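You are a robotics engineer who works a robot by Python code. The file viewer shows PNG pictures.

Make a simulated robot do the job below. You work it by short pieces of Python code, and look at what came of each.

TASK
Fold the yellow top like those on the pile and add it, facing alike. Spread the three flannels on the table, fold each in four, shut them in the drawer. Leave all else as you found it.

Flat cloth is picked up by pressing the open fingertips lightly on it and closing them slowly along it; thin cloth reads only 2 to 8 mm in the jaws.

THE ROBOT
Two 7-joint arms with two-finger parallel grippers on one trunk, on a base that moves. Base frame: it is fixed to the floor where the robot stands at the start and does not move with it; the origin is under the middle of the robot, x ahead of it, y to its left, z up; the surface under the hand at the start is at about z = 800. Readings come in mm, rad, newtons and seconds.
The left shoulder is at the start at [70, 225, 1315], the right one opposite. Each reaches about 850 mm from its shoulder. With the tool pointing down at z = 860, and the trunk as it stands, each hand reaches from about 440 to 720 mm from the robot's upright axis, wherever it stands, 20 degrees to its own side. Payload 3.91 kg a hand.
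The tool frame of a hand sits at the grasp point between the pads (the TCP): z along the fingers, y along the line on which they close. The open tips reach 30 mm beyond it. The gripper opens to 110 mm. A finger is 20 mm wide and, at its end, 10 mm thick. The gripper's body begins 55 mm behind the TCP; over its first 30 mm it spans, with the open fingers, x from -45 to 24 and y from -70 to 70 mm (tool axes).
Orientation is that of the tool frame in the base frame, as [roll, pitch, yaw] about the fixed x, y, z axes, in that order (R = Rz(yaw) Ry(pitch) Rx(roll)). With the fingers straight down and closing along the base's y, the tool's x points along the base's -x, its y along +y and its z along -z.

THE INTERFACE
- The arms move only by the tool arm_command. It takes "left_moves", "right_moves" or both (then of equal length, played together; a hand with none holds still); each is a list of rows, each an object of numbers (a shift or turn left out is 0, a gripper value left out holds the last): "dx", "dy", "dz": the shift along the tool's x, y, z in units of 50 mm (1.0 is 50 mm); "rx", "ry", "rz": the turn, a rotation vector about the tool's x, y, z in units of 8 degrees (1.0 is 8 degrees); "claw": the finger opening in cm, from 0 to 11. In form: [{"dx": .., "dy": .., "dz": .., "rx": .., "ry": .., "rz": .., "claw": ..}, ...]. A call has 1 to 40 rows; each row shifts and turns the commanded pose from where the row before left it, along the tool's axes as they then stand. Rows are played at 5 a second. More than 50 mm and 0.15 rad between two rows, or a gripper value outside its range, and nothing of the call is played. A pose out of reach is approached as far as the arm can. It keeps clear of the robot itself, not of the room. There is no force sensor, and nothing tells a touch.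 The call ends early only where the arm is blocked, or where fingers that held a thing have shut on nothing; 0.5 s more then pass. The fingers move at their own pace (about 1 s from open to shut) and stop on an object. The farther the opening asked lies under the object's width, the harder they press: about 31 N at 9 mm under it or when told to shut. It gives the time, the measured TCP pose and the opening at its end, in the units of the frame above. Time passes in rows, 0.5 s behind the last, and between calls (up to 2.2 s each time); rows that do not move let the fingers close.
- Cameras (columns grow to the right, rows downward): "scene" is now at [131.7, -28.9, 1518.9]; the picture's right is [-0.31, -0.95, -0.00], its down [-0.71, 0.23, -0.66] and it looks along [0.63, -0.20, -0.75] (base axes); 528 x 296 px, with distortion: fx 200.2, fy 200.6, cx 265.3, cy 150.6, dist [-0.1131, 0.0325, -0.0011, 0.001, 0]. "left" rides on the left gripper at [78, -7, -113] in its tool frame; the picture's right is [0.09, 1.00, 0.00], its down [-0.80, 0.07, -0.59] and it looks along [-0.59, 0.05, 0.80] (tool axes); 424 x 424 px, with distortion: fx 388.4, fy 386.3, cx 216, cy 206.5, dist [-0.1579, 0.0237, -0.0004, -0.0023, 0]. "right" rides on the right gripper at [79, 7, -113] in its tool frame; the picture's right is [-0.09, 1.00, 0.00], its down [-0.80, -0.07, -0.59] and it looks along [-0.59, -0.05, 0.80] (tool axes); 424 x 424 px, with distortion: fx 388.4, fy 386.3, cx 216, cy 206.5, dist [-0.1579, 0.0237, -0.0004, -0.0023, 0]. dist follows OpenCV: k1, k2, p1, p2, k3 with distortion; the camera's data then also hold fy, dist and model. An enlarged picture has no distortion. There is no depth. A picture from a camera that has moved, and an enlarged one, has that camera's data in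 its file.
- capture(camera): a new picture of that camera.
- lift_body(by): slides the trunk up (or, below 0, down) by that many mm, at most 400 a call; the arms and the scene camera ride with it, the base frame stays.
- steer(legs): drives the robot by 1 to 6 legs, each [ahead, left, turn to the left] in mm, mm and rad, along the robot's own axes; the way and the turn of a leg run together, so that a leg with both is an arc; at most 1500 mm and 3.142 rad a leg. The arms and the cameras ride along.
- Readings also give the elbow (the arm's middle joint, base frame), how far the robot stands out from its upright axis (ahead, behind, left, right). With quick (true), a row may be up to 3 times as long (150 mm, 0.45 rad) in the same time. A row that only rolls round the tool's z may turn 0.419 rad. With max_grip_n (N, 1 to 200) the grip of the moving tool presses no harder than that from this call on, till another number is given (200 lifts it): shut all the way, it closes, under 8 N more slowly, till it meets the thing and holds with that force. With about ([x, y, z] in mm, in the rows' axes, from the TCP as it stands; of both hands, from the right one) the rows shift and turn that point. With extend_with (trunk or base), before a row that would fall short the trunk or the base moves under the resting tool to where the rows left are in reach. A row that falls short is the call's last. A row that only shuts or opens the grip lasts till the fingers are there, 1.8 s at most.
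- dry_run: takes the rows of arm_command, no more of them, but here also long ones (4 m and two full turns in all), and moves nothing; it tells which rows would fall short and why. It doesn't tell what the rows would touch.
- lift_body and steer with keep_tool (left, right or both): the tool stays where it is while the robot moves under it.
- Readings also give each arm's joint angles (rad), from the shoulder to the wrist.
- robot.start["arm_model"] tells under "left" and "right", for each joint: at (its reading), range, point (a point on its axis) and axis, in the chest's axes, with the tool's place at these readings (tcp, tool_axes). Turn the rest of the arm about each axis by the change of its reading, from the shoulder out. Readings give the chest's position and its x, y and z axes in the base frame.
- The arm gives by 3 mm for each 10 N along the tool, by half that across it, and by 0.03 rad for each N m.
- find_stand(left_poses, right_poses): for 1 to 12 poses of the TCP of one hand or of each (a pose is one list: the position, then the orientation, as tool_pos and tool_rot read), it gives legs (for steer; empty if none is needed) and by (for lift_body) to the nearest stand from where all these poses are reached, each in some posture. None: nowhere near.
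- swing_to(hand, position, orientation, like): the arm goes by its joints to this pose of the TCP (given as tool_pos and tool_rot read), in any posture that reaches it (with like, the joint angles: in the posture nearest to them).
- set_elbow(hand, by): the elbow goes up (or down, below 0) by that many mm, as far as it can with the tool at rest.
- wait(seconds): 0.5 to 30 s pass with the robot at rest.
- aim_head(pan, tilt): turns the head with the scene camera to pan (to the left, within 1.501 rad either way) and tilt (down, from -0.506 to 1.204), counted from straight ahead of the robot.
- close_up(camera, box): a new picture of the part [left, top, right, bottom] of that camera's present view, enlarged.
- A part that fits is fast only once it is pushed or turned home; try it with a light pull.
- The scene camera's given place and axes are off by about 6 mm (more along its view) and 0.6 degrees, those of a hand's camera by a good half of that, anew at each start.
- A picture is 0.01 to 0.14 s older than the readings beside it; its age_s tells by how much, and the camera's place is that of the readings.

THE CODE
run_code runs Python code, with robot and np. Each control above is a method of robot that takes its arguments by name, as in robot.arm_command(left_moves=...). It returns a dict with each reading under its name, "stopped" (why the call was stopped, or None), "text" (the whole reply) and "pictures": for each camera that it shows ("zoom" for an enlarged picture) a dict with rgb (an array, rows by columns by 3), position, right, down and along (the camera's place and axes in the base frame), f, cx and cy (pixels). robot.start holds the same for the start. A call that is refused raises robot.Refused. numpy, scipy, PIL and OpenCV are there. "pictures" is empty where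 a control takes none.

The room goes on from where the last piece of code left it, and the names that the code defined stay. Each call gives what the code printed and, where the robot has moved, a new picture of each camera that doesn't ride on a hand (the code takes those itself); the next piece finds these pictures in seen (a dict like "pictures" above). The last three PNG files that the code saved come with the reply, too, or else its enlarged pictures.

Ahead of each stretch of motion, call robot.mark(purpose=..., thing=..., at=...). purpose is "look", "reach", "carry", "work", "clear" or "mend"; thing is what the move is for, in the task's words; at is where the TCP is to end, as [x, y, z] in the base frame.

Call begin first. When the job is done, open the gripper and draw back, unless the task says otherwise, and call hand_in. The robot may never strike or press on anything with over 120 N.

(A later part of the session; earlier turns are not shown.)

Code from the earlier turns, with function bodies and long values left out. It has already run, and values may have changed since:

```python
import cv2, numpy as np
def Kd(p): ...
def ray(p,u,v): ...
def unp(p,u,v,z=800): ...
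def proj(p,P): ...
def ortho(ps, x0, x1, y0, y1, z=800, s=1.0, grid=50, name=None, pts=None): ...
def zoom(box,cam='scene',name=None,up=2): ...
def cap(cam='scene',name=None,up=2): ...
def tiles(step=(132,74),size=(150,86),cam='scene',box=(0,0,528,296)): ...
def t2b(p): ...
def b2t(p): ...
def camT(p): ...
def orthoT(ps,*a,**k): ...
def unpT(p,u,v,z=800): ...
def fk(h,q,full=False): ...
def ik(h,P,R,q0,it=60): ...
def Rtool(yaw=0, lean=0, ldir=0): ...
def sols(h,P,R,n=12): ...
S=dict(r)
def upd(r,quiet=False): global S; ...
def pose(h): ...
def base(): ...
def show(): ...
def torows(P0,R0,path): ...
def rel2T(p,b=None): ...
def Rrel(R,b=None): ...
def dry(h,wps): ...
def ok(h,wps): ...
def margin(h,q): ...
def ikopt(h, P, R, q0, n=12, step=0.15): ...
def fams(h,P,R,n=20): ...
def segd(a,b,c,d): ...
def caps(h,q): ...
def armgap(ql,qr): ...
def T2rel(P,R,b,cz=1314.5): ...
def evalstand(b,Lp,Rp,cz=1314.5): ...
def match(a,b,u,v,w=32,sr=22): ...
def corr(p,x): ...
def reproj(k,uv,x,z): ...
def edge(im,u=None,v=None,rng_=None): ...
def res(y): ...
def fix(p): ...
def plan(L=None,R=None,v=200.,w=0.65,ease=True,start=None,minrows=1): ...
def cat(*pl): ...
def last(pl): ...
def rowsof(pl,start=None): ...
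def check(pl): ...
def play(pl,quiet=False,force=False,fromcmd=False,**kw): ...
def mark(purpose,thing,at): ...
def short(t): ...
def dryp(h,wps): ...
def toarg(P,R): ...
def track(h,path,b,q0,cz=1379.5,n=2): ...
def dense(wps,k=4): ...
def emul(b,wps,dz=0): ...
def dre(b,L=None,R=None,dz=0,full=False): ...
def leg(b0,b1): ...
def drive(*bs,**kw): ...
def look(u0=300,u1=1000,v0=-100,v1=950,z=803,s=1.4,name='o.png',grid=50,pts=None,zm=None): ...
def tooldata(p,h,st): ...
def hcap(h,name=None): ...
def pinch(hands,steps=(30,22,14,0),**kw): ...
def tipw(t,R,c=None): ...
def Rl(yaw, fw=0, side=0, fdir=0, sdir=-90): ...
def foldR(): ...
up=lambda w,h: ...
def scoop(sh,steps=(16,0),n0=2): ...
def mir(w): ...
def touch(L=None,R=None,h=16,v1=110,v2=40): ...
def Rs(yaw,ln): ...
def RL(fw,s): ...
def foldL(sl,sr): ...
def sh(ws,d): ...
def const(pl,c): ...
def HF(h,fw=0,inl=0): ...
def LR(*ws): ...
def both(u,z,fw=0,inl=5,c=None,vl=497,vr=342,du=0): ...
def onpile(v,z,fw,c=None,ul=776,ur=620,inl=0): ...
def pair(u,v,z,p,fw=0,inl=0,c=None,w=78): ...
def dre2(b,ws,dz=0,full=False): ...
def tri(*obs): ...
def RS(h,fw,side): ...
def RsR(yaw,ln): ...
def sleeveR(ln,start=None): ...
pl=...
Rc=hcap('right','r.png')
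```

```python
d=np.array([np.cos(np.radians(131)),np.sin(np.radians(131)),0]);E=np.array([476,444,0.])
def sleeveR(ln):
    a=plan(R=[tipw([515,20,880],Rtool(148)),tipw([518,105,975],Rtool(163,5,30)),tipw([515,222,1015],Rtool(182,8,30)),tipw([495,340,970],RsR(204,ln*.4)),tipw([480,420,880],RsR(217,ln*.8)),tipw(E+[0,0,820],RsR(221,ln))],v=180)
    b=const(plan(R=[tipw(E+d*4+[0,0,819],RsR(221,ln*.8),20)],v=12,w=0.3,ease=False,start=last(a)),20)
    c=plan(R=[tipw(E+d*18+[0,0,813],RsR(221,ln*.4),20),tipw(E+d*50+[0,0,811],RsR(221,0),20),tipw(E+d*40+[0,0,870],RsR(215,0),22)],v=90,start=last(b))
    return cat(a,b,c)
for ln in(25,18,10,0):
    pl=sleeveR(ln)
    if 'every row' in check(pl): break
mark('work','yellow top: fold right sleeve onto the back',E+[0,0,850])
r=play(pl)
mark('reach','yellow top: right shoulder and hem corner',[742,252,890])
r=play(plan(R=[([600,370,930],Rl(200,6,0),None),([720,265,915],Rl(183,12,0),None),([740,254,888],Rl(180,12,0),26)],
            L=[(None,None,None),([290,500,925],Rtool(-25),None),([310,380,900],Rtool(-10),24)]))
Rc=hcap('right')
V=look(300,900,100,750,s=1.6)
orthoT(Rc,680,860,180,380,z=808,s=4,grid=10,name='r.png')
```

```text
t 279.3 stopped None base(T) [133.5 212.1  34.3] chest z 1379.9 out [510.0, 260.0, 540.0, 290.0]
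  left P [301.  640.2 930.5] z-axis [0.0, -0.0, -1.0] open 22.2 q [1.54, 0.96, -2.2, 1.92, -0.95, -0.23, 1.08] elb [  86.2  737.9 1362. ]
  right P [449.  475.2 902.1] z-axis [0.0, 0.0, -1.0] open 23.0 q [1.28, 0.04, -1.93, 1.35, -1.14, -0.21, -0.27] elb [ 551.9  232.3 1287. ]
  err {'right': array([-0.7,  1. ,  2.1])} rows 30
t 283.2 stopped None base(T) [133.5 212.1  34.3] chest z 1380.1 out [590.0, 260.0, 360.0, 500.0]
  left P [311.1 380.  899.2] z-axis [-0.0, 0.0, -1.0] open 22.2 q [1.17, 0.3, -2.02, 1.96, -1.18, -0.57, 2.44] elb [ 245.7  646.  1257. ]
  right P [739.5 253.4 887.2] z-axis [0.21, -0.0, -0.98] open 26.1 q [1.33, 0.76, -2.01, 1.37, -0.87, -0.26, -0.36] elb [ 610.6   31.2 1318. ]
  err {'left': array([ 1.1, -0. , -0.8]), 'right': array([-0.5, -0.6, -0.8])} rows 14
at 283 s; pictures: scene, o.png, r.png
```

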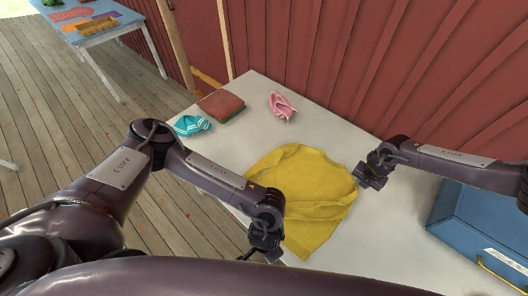

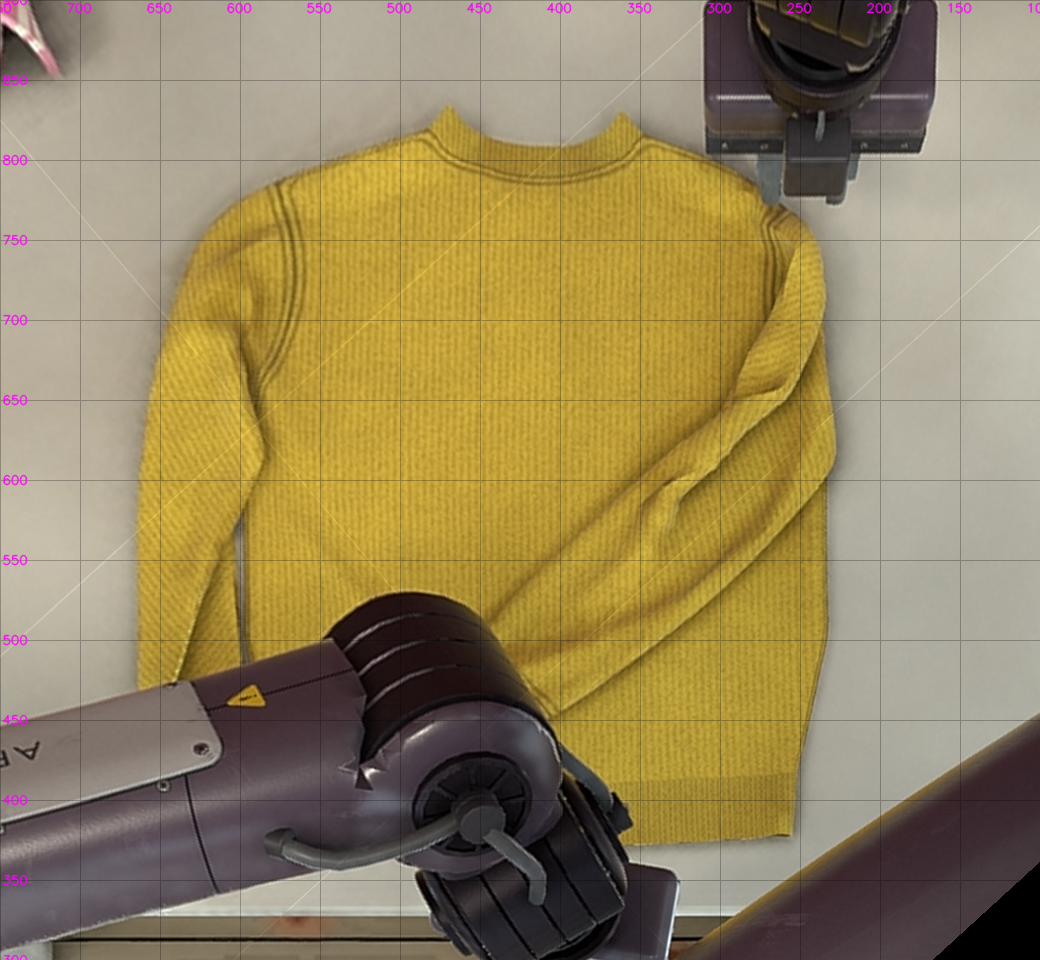

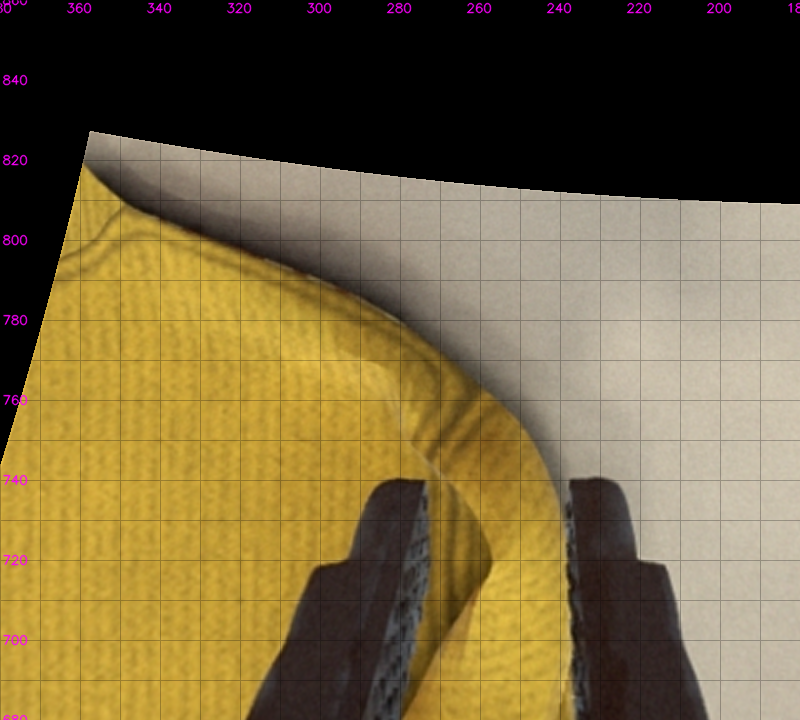

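```python
gR=tipw([735,249,800.5],Rl(180,10),26);gL=tipw([403,262,799.5],Rl(0),24)
def foldR(sr,sl):
    Rw=[tipw([736,282,848],Rl(180,13,sr*.25)),tipw([737,340,875],Rl(180,20,sr*.6)),tipw([737,370,848],Rl(180,24,sr*.9)),tipw([736,374,824],Rl(180,25,sr))]
    Lw=[tipw([402,287,838],Rl(0,0,sl*.3)),tipw([401,338,860],Rl(0,0,sl*.65)),tipw([401,361,838],Rl(0,0,sl*.93)),tipw([402,364,818],Rl(0,0,sl))]
    L2=[tipw([402,368,820],Rl(0,0,sl*.85),20),tipw([402,380,818],Rl(0,0,sl*.5),20),tipw([402,406,815],Rl(0,0,12),20),tipw([400,440,885],Rl(-10,0,8),24)]
    R2=[tipw([736,377,826],Rl(180,25,sr*.8),20),tipw([736,389,825],Rl(180,25,sr*.45),20),tipw([735,413,825],Rl(180,25,3),20),tipw([690,370,905],Rl(180,18,0),24)]
    return Lw,Rw,L2,R2
for sr,sl in((28,45),(20,45),(20,35),(10,30)):
    Lw,Rw,L2,R2=foldR(sr,sl)
    t=check(plan(L=[up(gL,30),gL]+Lw+L2,R=[up(gR,30),gR]+Rw+R2,v=120));print(sr,sl,t[:300])
    if 'every row' in t: break
if 'every row' in t:
    a=plan(L=[up(gL,45),up(gL,18)],R=[up(gR,40),up(gR,24)],v=150,ease=False)
    r=play(cat(a,plan(L=[gL],R=[gR],v=42,ease=False,start=last(a))))
    r=scoop({'left':[0,8,0],'right':[0,8,0]})
    Rc=hcap('right','r.png');Lc=hcap('left','l.png')
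```

```text
28 45 every row is in reach
t 285.6 stopped None base(T) [133.5 212.1  34.3] chest z 1379.1 out [580.0, 260.0, 290.0, 480.0]
  left P [402.8 261.4 832.2] z-axis [0.0, 0.0, -1.0] open 22.2 q [0.96, -0.18, -1.99, 1.31, -1.13, -0.51, 2.48] elb [ 301.1  510.8 1206.1]
  right P [729.5 250.2 833.2] z-axis [0.18, 0.0, -0.98] open 25.7 q [1.22, 0.68, -2.02, 1.23, -0.78, -0.22, -0.39] elb [ 603.8   48.1 1286. ]
  err {'left': array([-0.2, -0.6,  2.7]), 'right': array([-0.3,  1.2,  3.2])} rows 10
t 286.7 stopped None base(T) [133.5 212.1  34.3] chest z 1379.4 out [580.0, 260.0, 290.0, 470.0]
  left P [402.9 267.8 832.2] z-axis [0.0, 0.0, -1.0] open 2.3 q [0.98, -0.18, -2.0, 1.32, -1.11, -0.49, 2.48] elb [ 302.2  515.1 1210. ]
  right P [730.  259.4 833.2] z-axis [0.17, 0.0, -0.99] open 3.5 q [1.21, 0.65, -2.01, 1.19, -0.79, -0.2, -0.39] elb [ 603.1   56.2 1284. ]
at 287 s; pictures: scene, r.png, l.png
```

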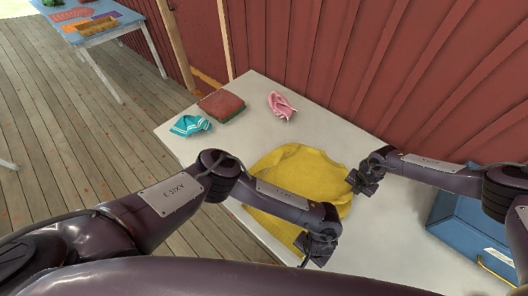

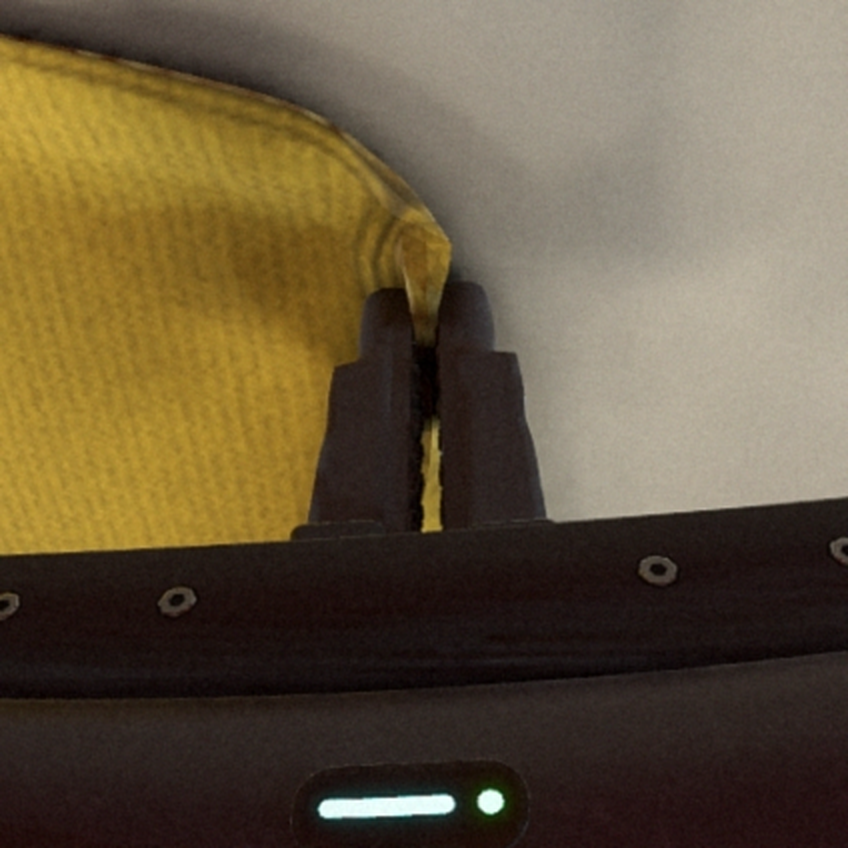

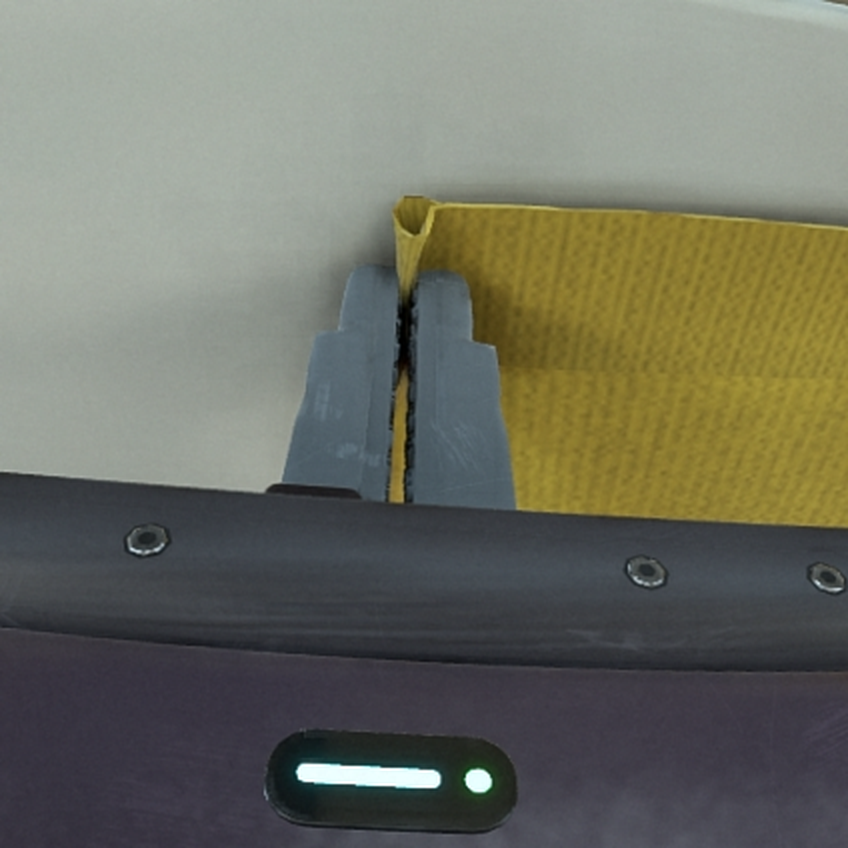

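```python
a=plan(L=Lw,R=Rw,v=90,w=0.45)
b=const(plan(L=L2[:1],R=R2[:1],v=20,w=0.3,ease=False,start=last(a)),20)
c=plan(L=L2[1:]+[([380,560,930],Rtool(-60),28)],R=R2[1:]+[([570,215,950],Rl(180,0),24)],v=120,w=0.55,start=last(b))
mark('work','yellow top: fold right side in',Rw[-1][0])
r=play(cat(a,b,c))
V=look(300,900,200,750,s=1.6)
```

```text
t 294.0 stopped None base(T) [133.5 212.1  34.3] chest z 1379.7 out [470.0, 260.0, 460.0, 550.0]
  left P [379.1 563.1 926.8] z-axis [-0.0, -0.01, -1.0] open 26.1 q [1.51, 0.6, -2.15, 1.81, -0.97, -0.18, 1.1] elb [ 190.5  710.7 1352. ]
  right P [568.4 213.1 947.4] z-axis [0.0, -0.01, -1.0] open 23.4 q [1.0, 1.06, -1.49, 1.98, -1.28, -0.42, -0.13] elb [ 575.2  -63.7 1292. ]
  err {'left': array([-0.9,  3.1, -3.2]), 'right': array([-1.6, -1.9, -2.6])} rows 32
at 294 s; pictures: scene, o.png
```

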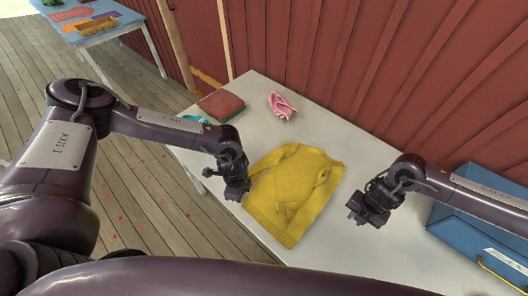

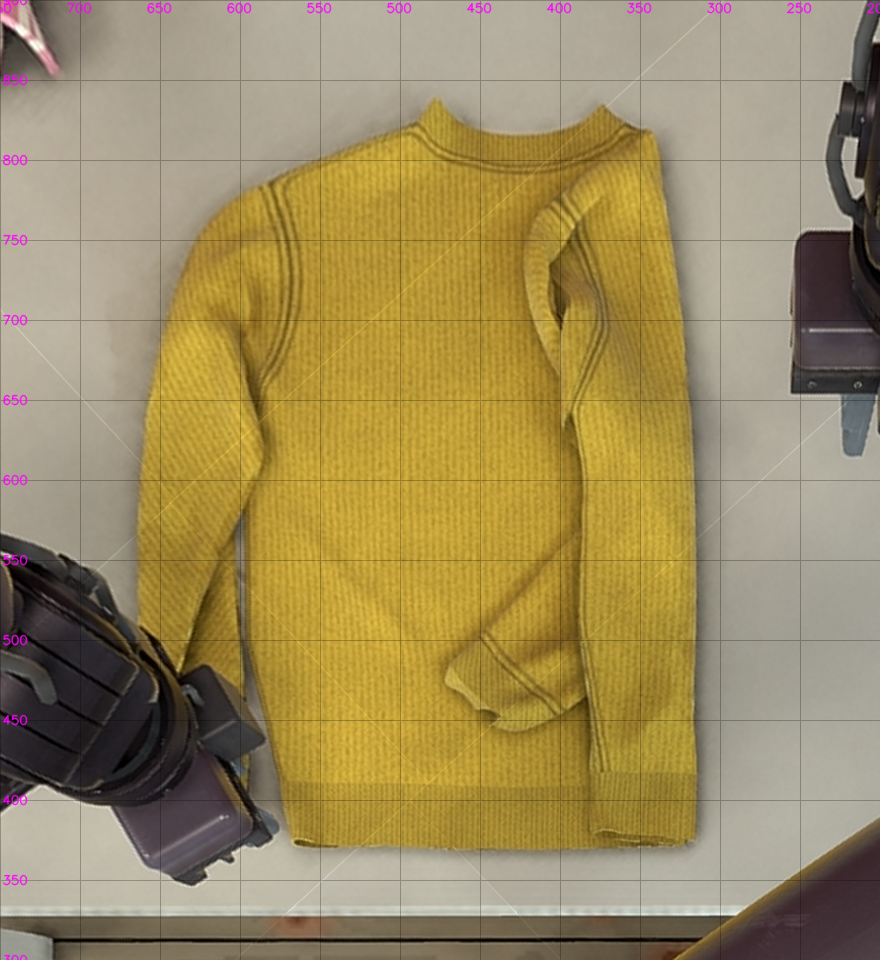

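```python
mark('reach','yellow top: left cuff',[398,620,832])
drive([133,636,-33])
GL=np.array([398,621,829.5])
r=play(plan(L=[([450,560,915],Rtool(-110),28),([GL[0],GL[1],858],Rtool(-101),28)]))
Lc=hcap('left','l.png');orthoT(Lc,330,490,540,720,z=804,s=4,grid=10,name='o.png',pts=[GL])
```

```text
t 297.5 stopped None base(T) [133.9 623.9 -33.7] chest z 1379.7 out [470.0, 260.0, 460.0, 550.0]
  left P [552.1 534.4 927.1] z-axis [-0.01, 0.0, -1.0] open 26.1 q [1.51, 0.6, -2.15, 1.81, -0.97, -0.19, 1.1] elb [ 618.6  766.1 1353. ]
  right P [301.  226.6 946.9] z-axis [-0.0, -0.0, -1.0] open 23.4 q [1.0, 1.05, -1.49, 1.98, -1.28, -0.42, -0.13] elb [  48.1  116.1 1292. ]
  took 3.5 [[4.69, 449.27, -1.17]]
t 299.5 stopped None base(T) [134.  624.  -33.7] chest z 1379.8 out [450.0, 260.0, 470.0, 550.0]
  left P [398.5 621.4 857.9] z-axis [0.0, -0.0, -1.0] open 26.1 q [1.14, 0.64, -2.2, 2.03, -0.86, -0.68, 1.64] elb [ 596.3  793.  1265. ]
  right P [301.7 227.1 946.9] z-axis [-0.01, -0.0, -1.0] open 23.4 q [1.0, 1.05, -1.49, 1.97, -1.28, -0.42, -0.13] elb [  49.1  116.3 1291. ]
  err {'left': array([ 0.5,  0.4, -0.1])} rows 7
at 300 s; pictures: scene, l.png, o.png
```

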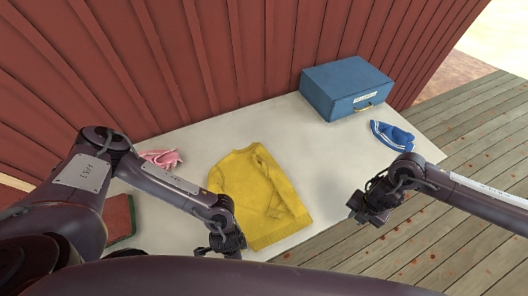

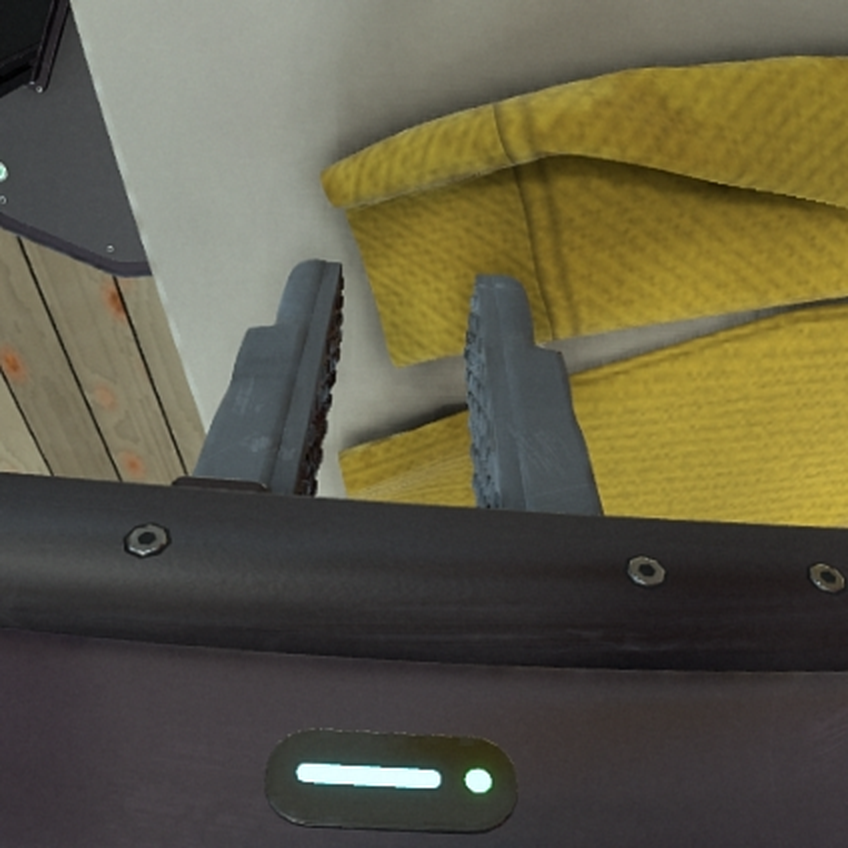

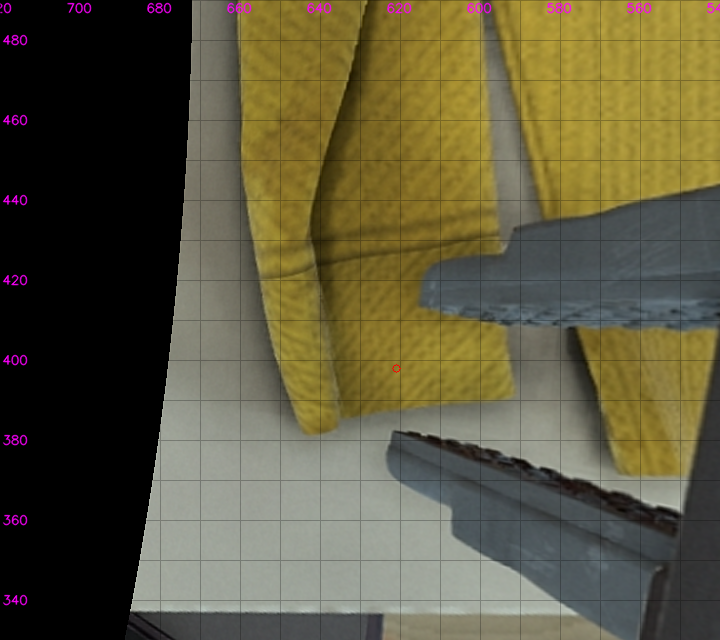

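```python
show()
look(300,900,200,950,803,1.4)
```

```text
t 299.5 stopped None base(T) [134.  624.  -33.7] chest z 1379.8 out [450.0, 260.0, 470.0, 550.0]
  left P [398.5 621.4 857.9] z-axis [0.0, -0.0, -1.0] open 26.1 q [1.14, 0.64, -2.2, 2.03, -0.86, -0.68, 1.64] elb [ 596.3  793.  1265. ]
  right P [301.7 227.1 946.9] z-axis [-0.01, -0.0, -1.0] open 23.4 q [1.0, 1.05, -1.49, 1.97, -1.28, -0.42, -0.13] elb [  49.1  116.3 1291. ]
at 300 s; pictures: o.png
```

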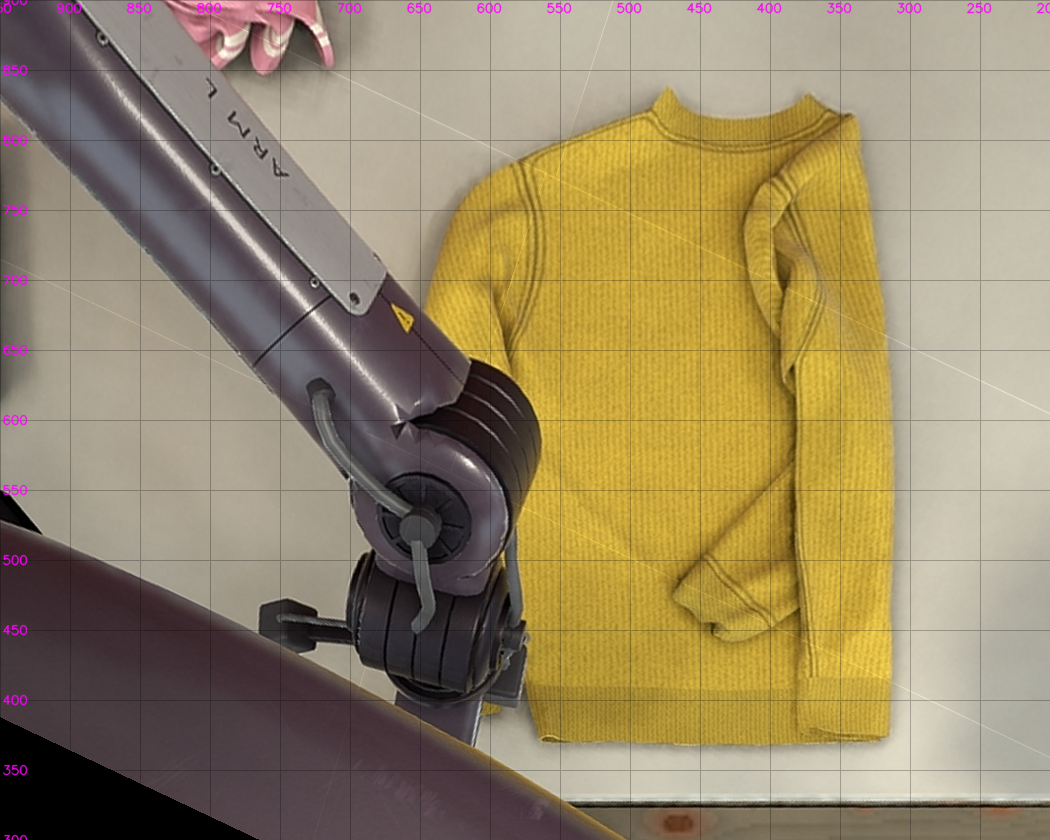

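```python
p=hcap('left','l.png')
orthoT(p,320,520,520,720,z=803,s=4,name='o.png',grid=20)
```

```text
at 300 s; pictures: l.png, o.png
```

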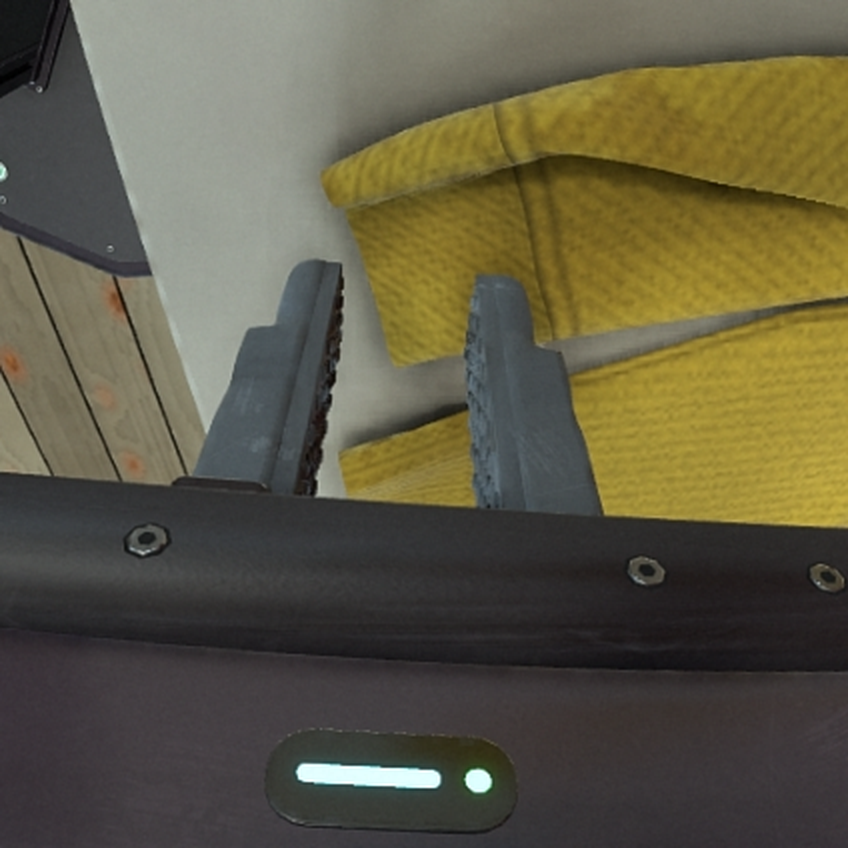

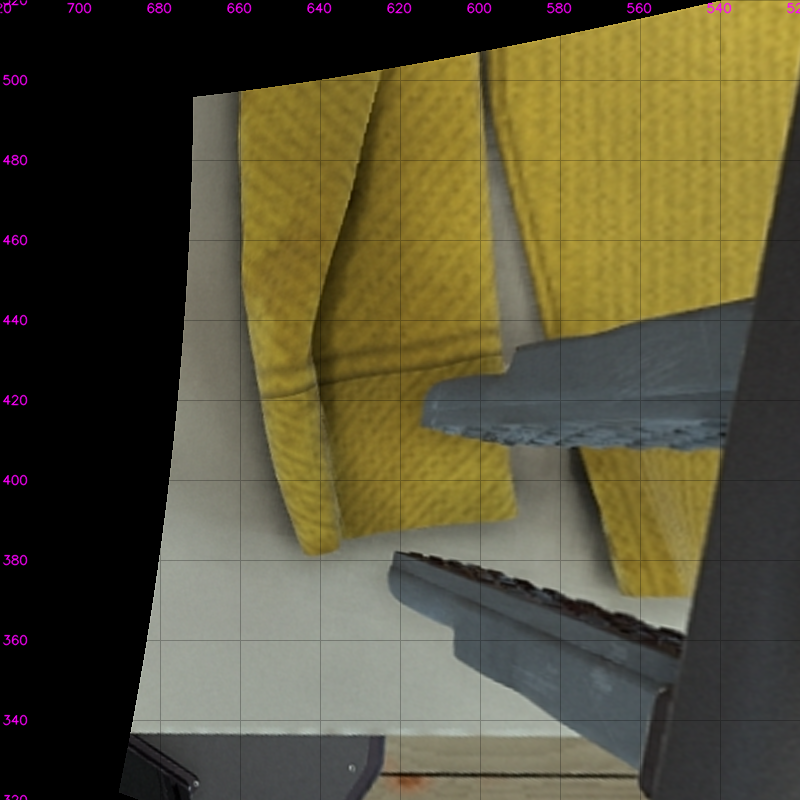

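```python
g=([398,615,829.5],Rtool(-98),None)
mark('reach','left cuff of the yellow top',g[0])
r=touch(L=g)
if r: scoop({'left':[9,-1,0]})
p=hcap('left','l.png')
```

```text
Traceback (most recent call last):
  File "code93", line 3, in <module>
    r=touch(L=g)
  File "code38", line 5, in touch
    a=plan(L=[U['left']] if L is not None else None,R=[U['right']] if R is not None else None,v=v1,ease=False)
  File "code14", line 12, in plan
    K[h]=(np.array(ps),Ro.from_matrix(np.array(rs)),np.array(cs,float))
          ~~~~~~~~^^^^
ValueError: setting an array element with a sequence. The requested array has an inhomogeneous shape after 1 dimensions. The detected shape was (2,) + inhomogeneous part.
at 300 s; pictures: none, as the robot has not moved
```

```python
up=lambda w,h:(np.array(w[0],float)+[0,0,h],w[1],w[2])
g=(np.array([398,615,829.5]),Rtool(-98),None)
mark('reach','left cuff of the yellow top',g[0])
r=touch(L=g)
if r: scoop({'left':[9,-1,0]})
p=hcap('left','l.png')
```

```text
t 300.5 stopped None base(T) [133.9 624.  -33.7] chest z 1380.0 out [450.0, 260.0, 460.0, 540.0]
  left P [397.8 615.5 832.1] z-axis [0.01, -0.0, -1.0] open 26.5 q [1.08, 0.6, -2.19, 1.94, -0.8, -0.68, 1.64] elb [ 588.8  785.2 1248. ]
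  right P [301.1 227.7 947.3] z-axis [-0.0, -0.01, -1.0] open 23.4 q [1.0, 1.05, -1.49, 1.97, -1.28, -0.42, -0.13] elb [  49.1  116.3 1292. ]
  err {'left': array([-0.2,  0.5,  2.6])} rows 3
t 301.5 stopped None base(T) [133.9 624.  -33.7] chest z 1379.8 out [450.0, 260.0, 460.0, 550.0]
  left P [406.6 613.5 832.3] z-axis [0.0, -0.01, -1.0] open 2.3 q [1.09, 0.62, -2.19, 1.93, -0.79, -0.66, 1.61] elb [ 590.8  789.7 1252. ]
  right P [301.2 227.3 947.1] z-axis [-0.0, -0.0, -1.0] open 23.4 q [1.0, 1.05, -1.49, 1.97, -1.28, -0.42, -0.13] elb [  49.1  116.3 1291. ]
at 302 s; pictures: scene, l.png
```

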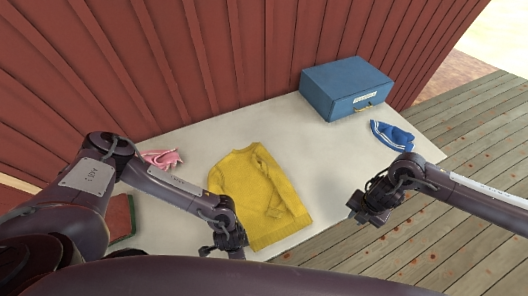

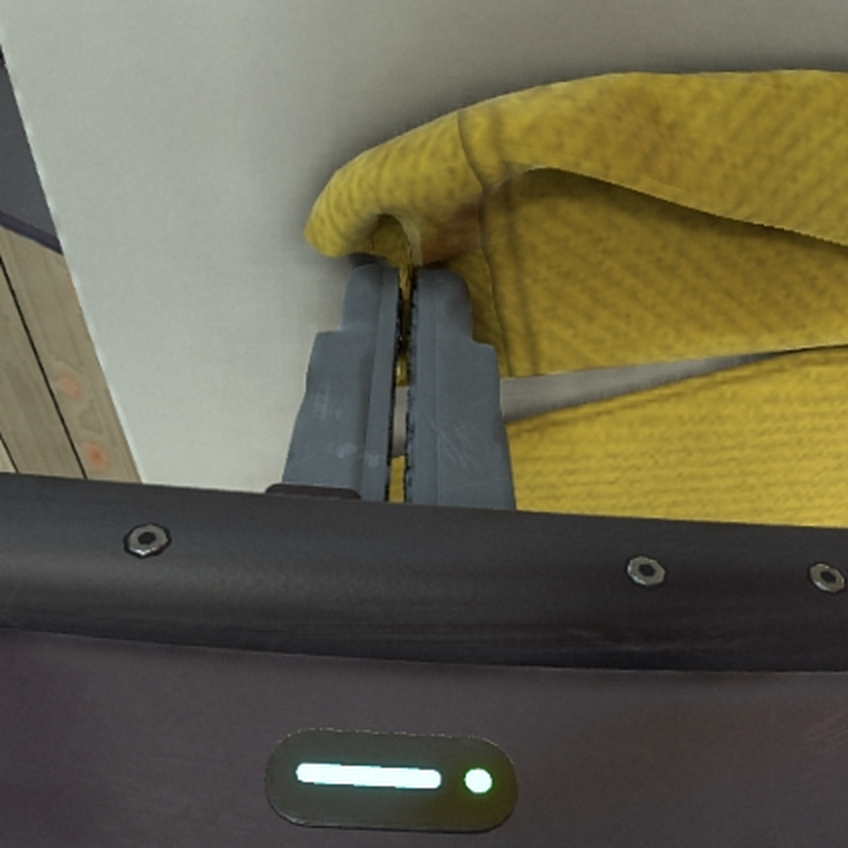

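```python
W=[tipw([410,660,835],Rtool(-104)),tipw([440,755,848],Rtool(-122)),tipw([500,838,830],Rtool(-141))]
mark('work','left sleeve of the yellow top',W[-1][0])
r=play(plan(L=W,v=200))
look(300,900,250,950,803,1.4)
```

```text
t 304.0 stopped None base(T) [133.9 624.  -33.7] chest z 1379.1 out [450.0, 260.0, 590.0, 540.0]
  left P [499.7 839.9 858.2] z-axis [0.0, 0.01, -1.0] open 2.0 q [1.03, 1.53, -2.18, 2.04, -0.47, -0.45, -0.06] elb [ 499.7 1017.4 1355. ]
  right P [302.1 228.3 947.5] z-axis [-0.0, -0.01, -1.0] open 23.4 q [1.0, 1.05, -1.49, 1.97, -1.28, -0.42, -0.13] elb [  49.1  116.3 1291. ]
  err {'left': array([-0.3,  1.9, -1.8])} rows 9
at 304 s; pictures: scene, o.png
```

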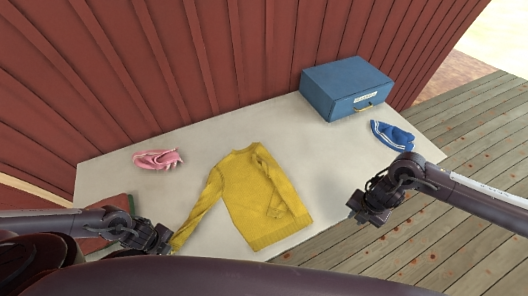

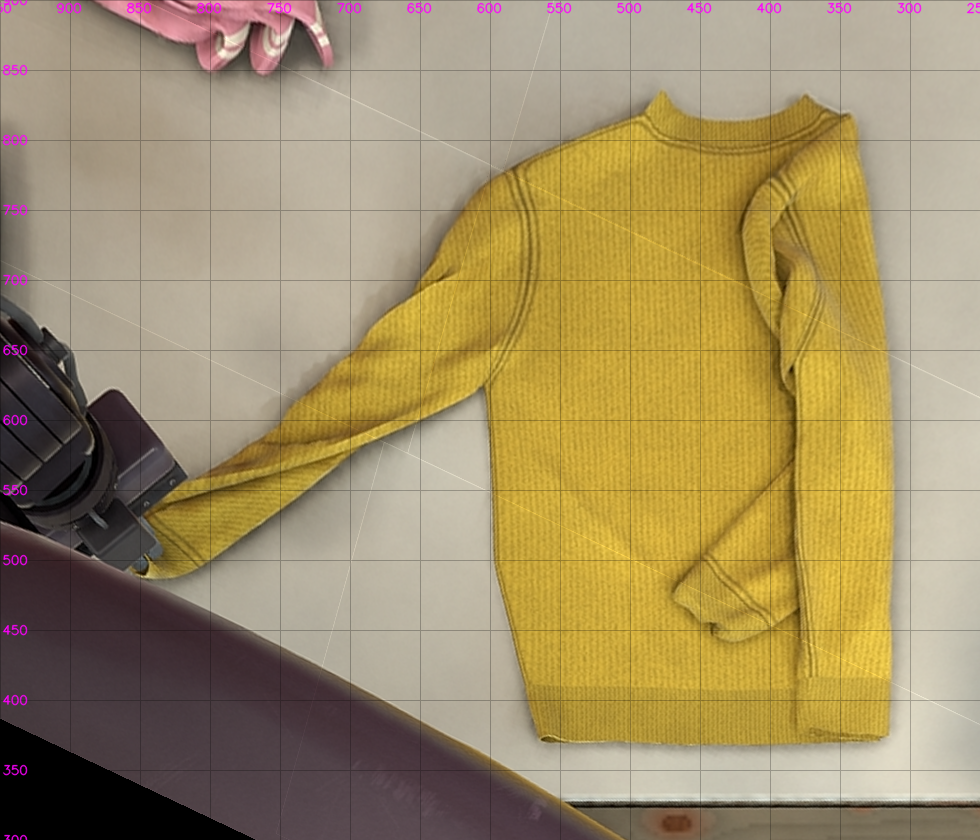

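```python
p=hcap('left','l.png')
look(450,750,560,900,810,3.0,zm=80)
zoom([150,170,240,260],name='z.png',up=2)
```

```text
at 304 s; pictures: l.png, o.png, z.png
```

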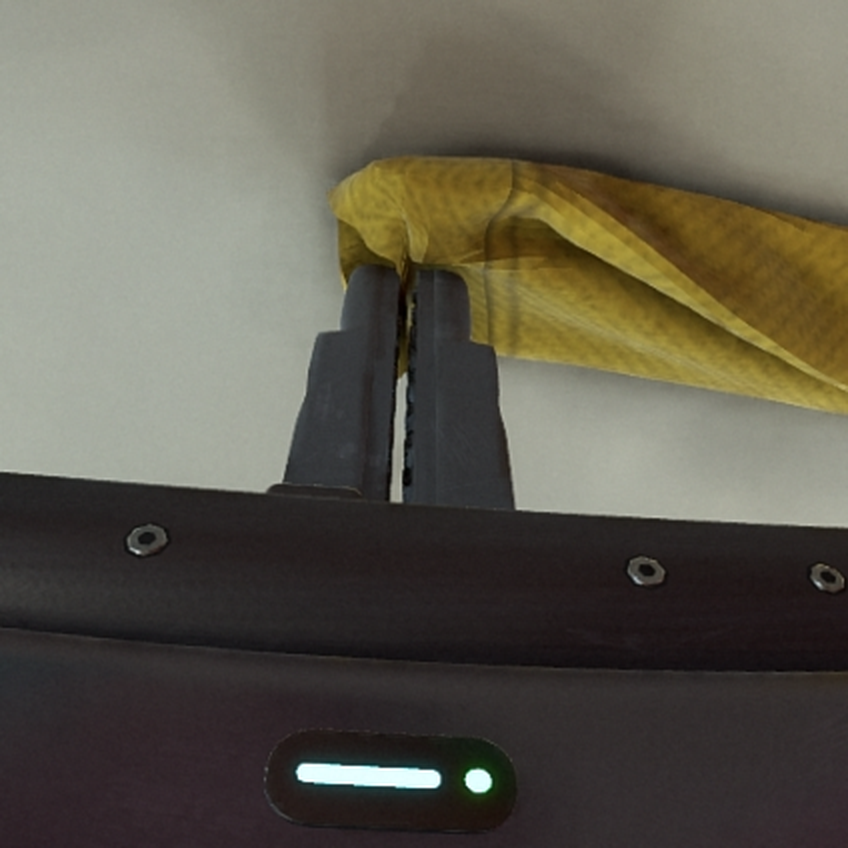

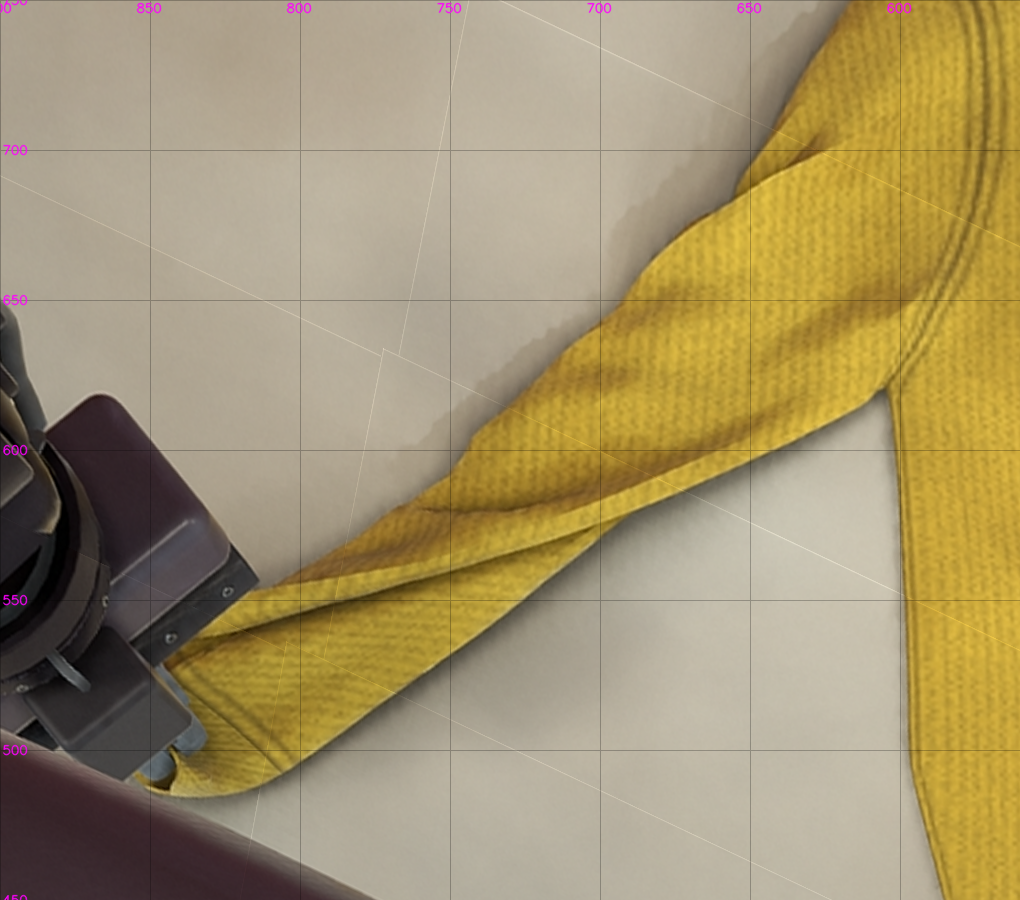

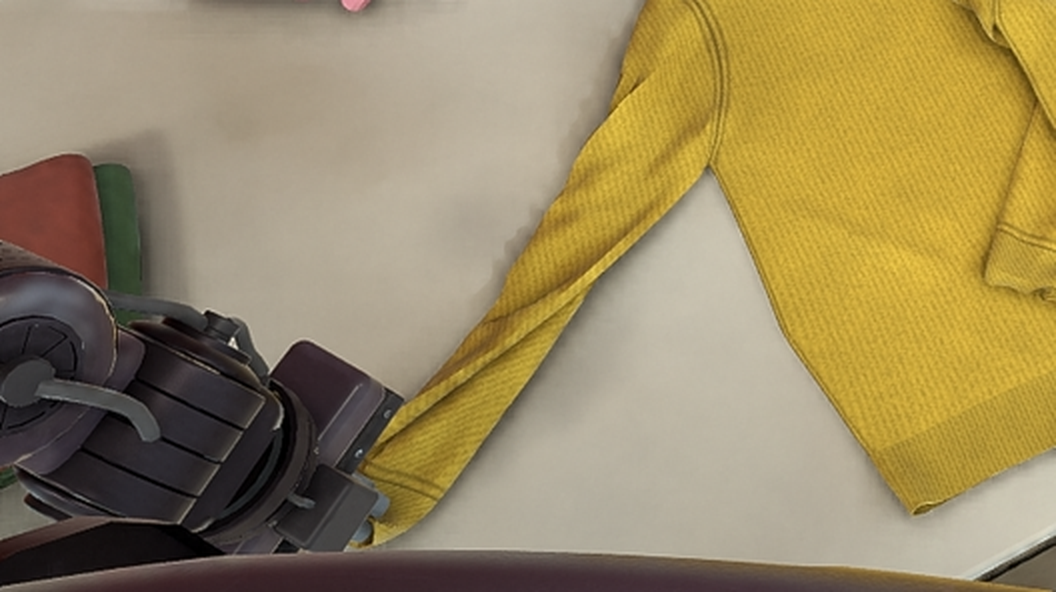

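```python
am=robot.start['arm_model']['left']
print([j['range'] for j in am['joints']] if 'joints' in am else am)
def sleeveW(yend,ln=20):
    ys=np.interp([.2,.55,.85,.97,1],[0,1],[-141,yend])
    return [tipw([505,750,965],Rtool(ys[0])),tipw([510,620,1020],Rtool(ys[1])),tipw([478,510,968],Rtool(ys[2],ln*.4,35)),tipw([447,443,877],Rtool(ys[3],ln*.8,35)),tipw([437,418,822],Rtool(ys[4],ln,35))]
for ye in(-405,-390,-375,-360):
    for ln in (0,20):
        pl=plan(L=sleeveW(ye,ln),v=220,w=0.72);print(ye,ln,len(pl['left']),check(pl)[:260])
```

```text
{'at': [0.15638, -0.08884, -0.77789, 1.83242, 0.10996, -2.00591, 0.68085], 'range': [[-1.15192, 2.96706], [-0.40143, 2.56563], [-2.56563, 2.56563], [0.03491, 2.51327], [-1.46608, 1.46608], [-2.00713, 2.00713], [-3.00197, 3.00197]], 'point': [[66.9, 157.8, 0.0], [66.9, 227.8, -0.1], [81.1, 219.7, -88.6], [128.0, 186.6, -291.6], [314.0, -4.4, -188.9], [366.7, -47.1, -156.9], [367.0, -47.3, -211.9]], 'axis': [[0.0, -1.0, 0.0022], [0.9874, 0.0003, 0.158], [-0.1574, 0.0908, 0.9833], [-0.7029, -0.7097, -0.047], [-0.3315, 0.2684, 0.9045], [-0.6296, -0.7769, -0.0002], [-0.0044, 0.0034, 1.0]], 'slides': [False, False, False, False, False, False, False], 'tcp': [367.6, -47.7, -346.9], 'tool_axes': [[-1.0, 0.0002, -0.0044], [0.0003, 1.0, -0.0034], [0.0044, -0.0034, -1.0]]}
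-405 0 34 left hand would fall short: row 33, 34 (row 33: joint 3, 7 at its end (1 is at the shoulder); short by 29.0 mm and 0.07 rad; another posture of the arm reaches the last pose; with extend_with the robot looks for a place from which the rows are in reach)
-405 20 35 left hand would fall short: row 34, 35 (row 34: the arm would meet the robot's body; short by 19.0 mm and 0.052 rad; another posture of the arm reaches the last pose; with extend_with the robot looks for a place from which the rows are in reach)
-390 0 33 every row is in reach
-390 20 33 every row is in reach
-375 0 31 every row is in reach
-375 20 31 every row is in reach
-360 0 29 every row is in reach
-360 20 29 every row is in reach
at 304 s; pictures: scene
```

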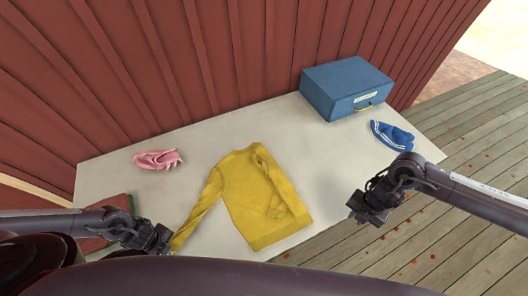

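```python
W=sleeveW(-380,20)
mark('work','left sleeve of the yellow top',W[-1][0])
r=play(plan(L=W[:3],v=220,w=0.72))
p=hcap('left','l.png')
zoom([180,130,330,270],name='z.png',up=2)
```

```text
t 310.0 stopped None base(T) [133.9 624.  -33.7] chest z 1379.5 out [450.0, 260.0, 380.0, 550.0]
  left P [474.6 507.  998.5] z-axis [0.11, 0.07, -0.99] open 2.0 q [1.64, 0.34, -2.07, 2.02, -1.24, -0.18, -2.2] elb [ 605.2  687.4 1389. ]
  right P [301.4 227.2 947.1] z-axis [-0.01, -0.0, -1.0] open 23.4 q [1.01, 1.05, -1.51, 1.98, -1.27, -0.42, -0.12] elb [  49.1  116.3 1293. ]
  err {'left': array([-0. , -0.6,  0.8])} rows 27
at 310 s; pictures: scene, l.png, z.png
```

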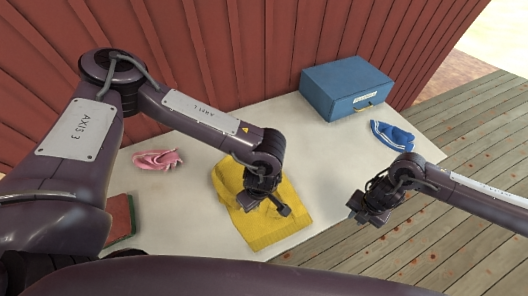

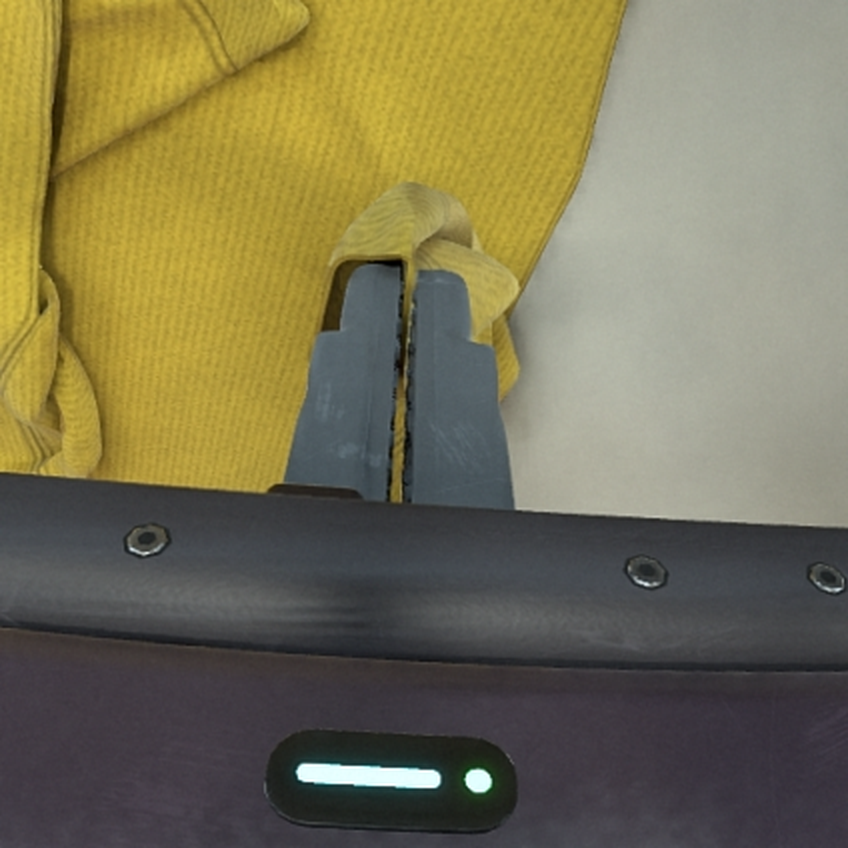

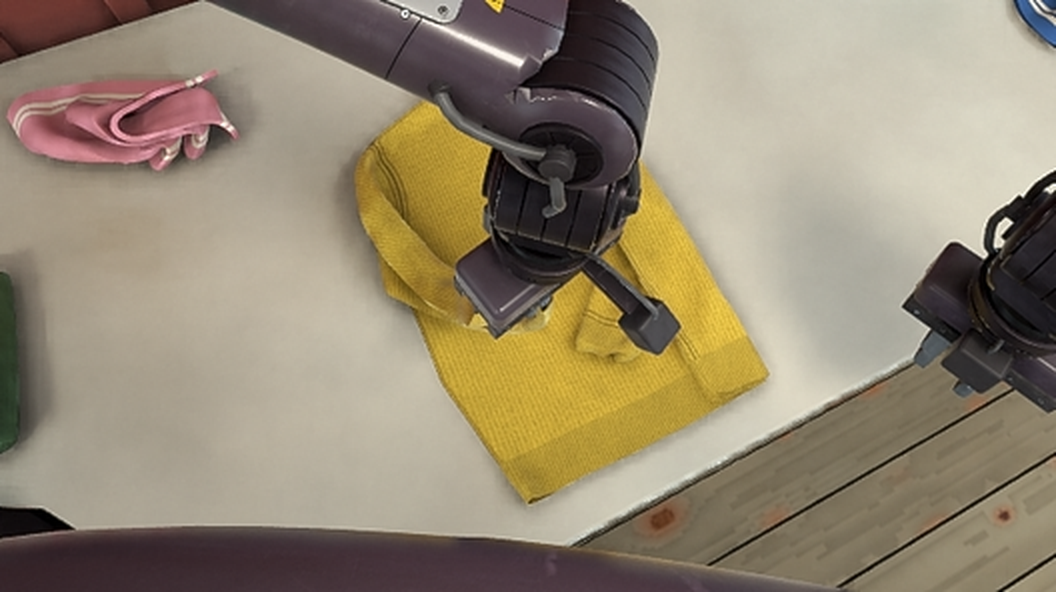

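```python
r=play(plan(L=W[3:],v=200,w=0.72))
p=hcap('left','l.png')
look(330,880,280,700,806,2.0,zm=100)
```

```text
t 312.1 stopped None base(T) [133.9 624.  -33.7] chest z 1379.3 out [450.0, 260.0, 290.0, 550.0]
  left P [428.9 412.1 849.1] z-axis [0.28, 0.2, -0.94] open 2.0 q [1.25, -0.31, -2.28, 1.18, -1.23, -0.19, -2.86] elb [ 479.9  545.1 1279. ]
  right P [301.2 227.3 946.8] z-axis [-0.01, -0.0, -1.0] open 23.4 q [1.02, 1.05, -1.51, 1.98, -1.28, -0.42, -0.12] elb [  50.3  115.5 1293. ]
  err {'left': array([ 0.3, -0. , -1.1])} rows 7
at 312 s; pictures: scene, l.png, o.png
```

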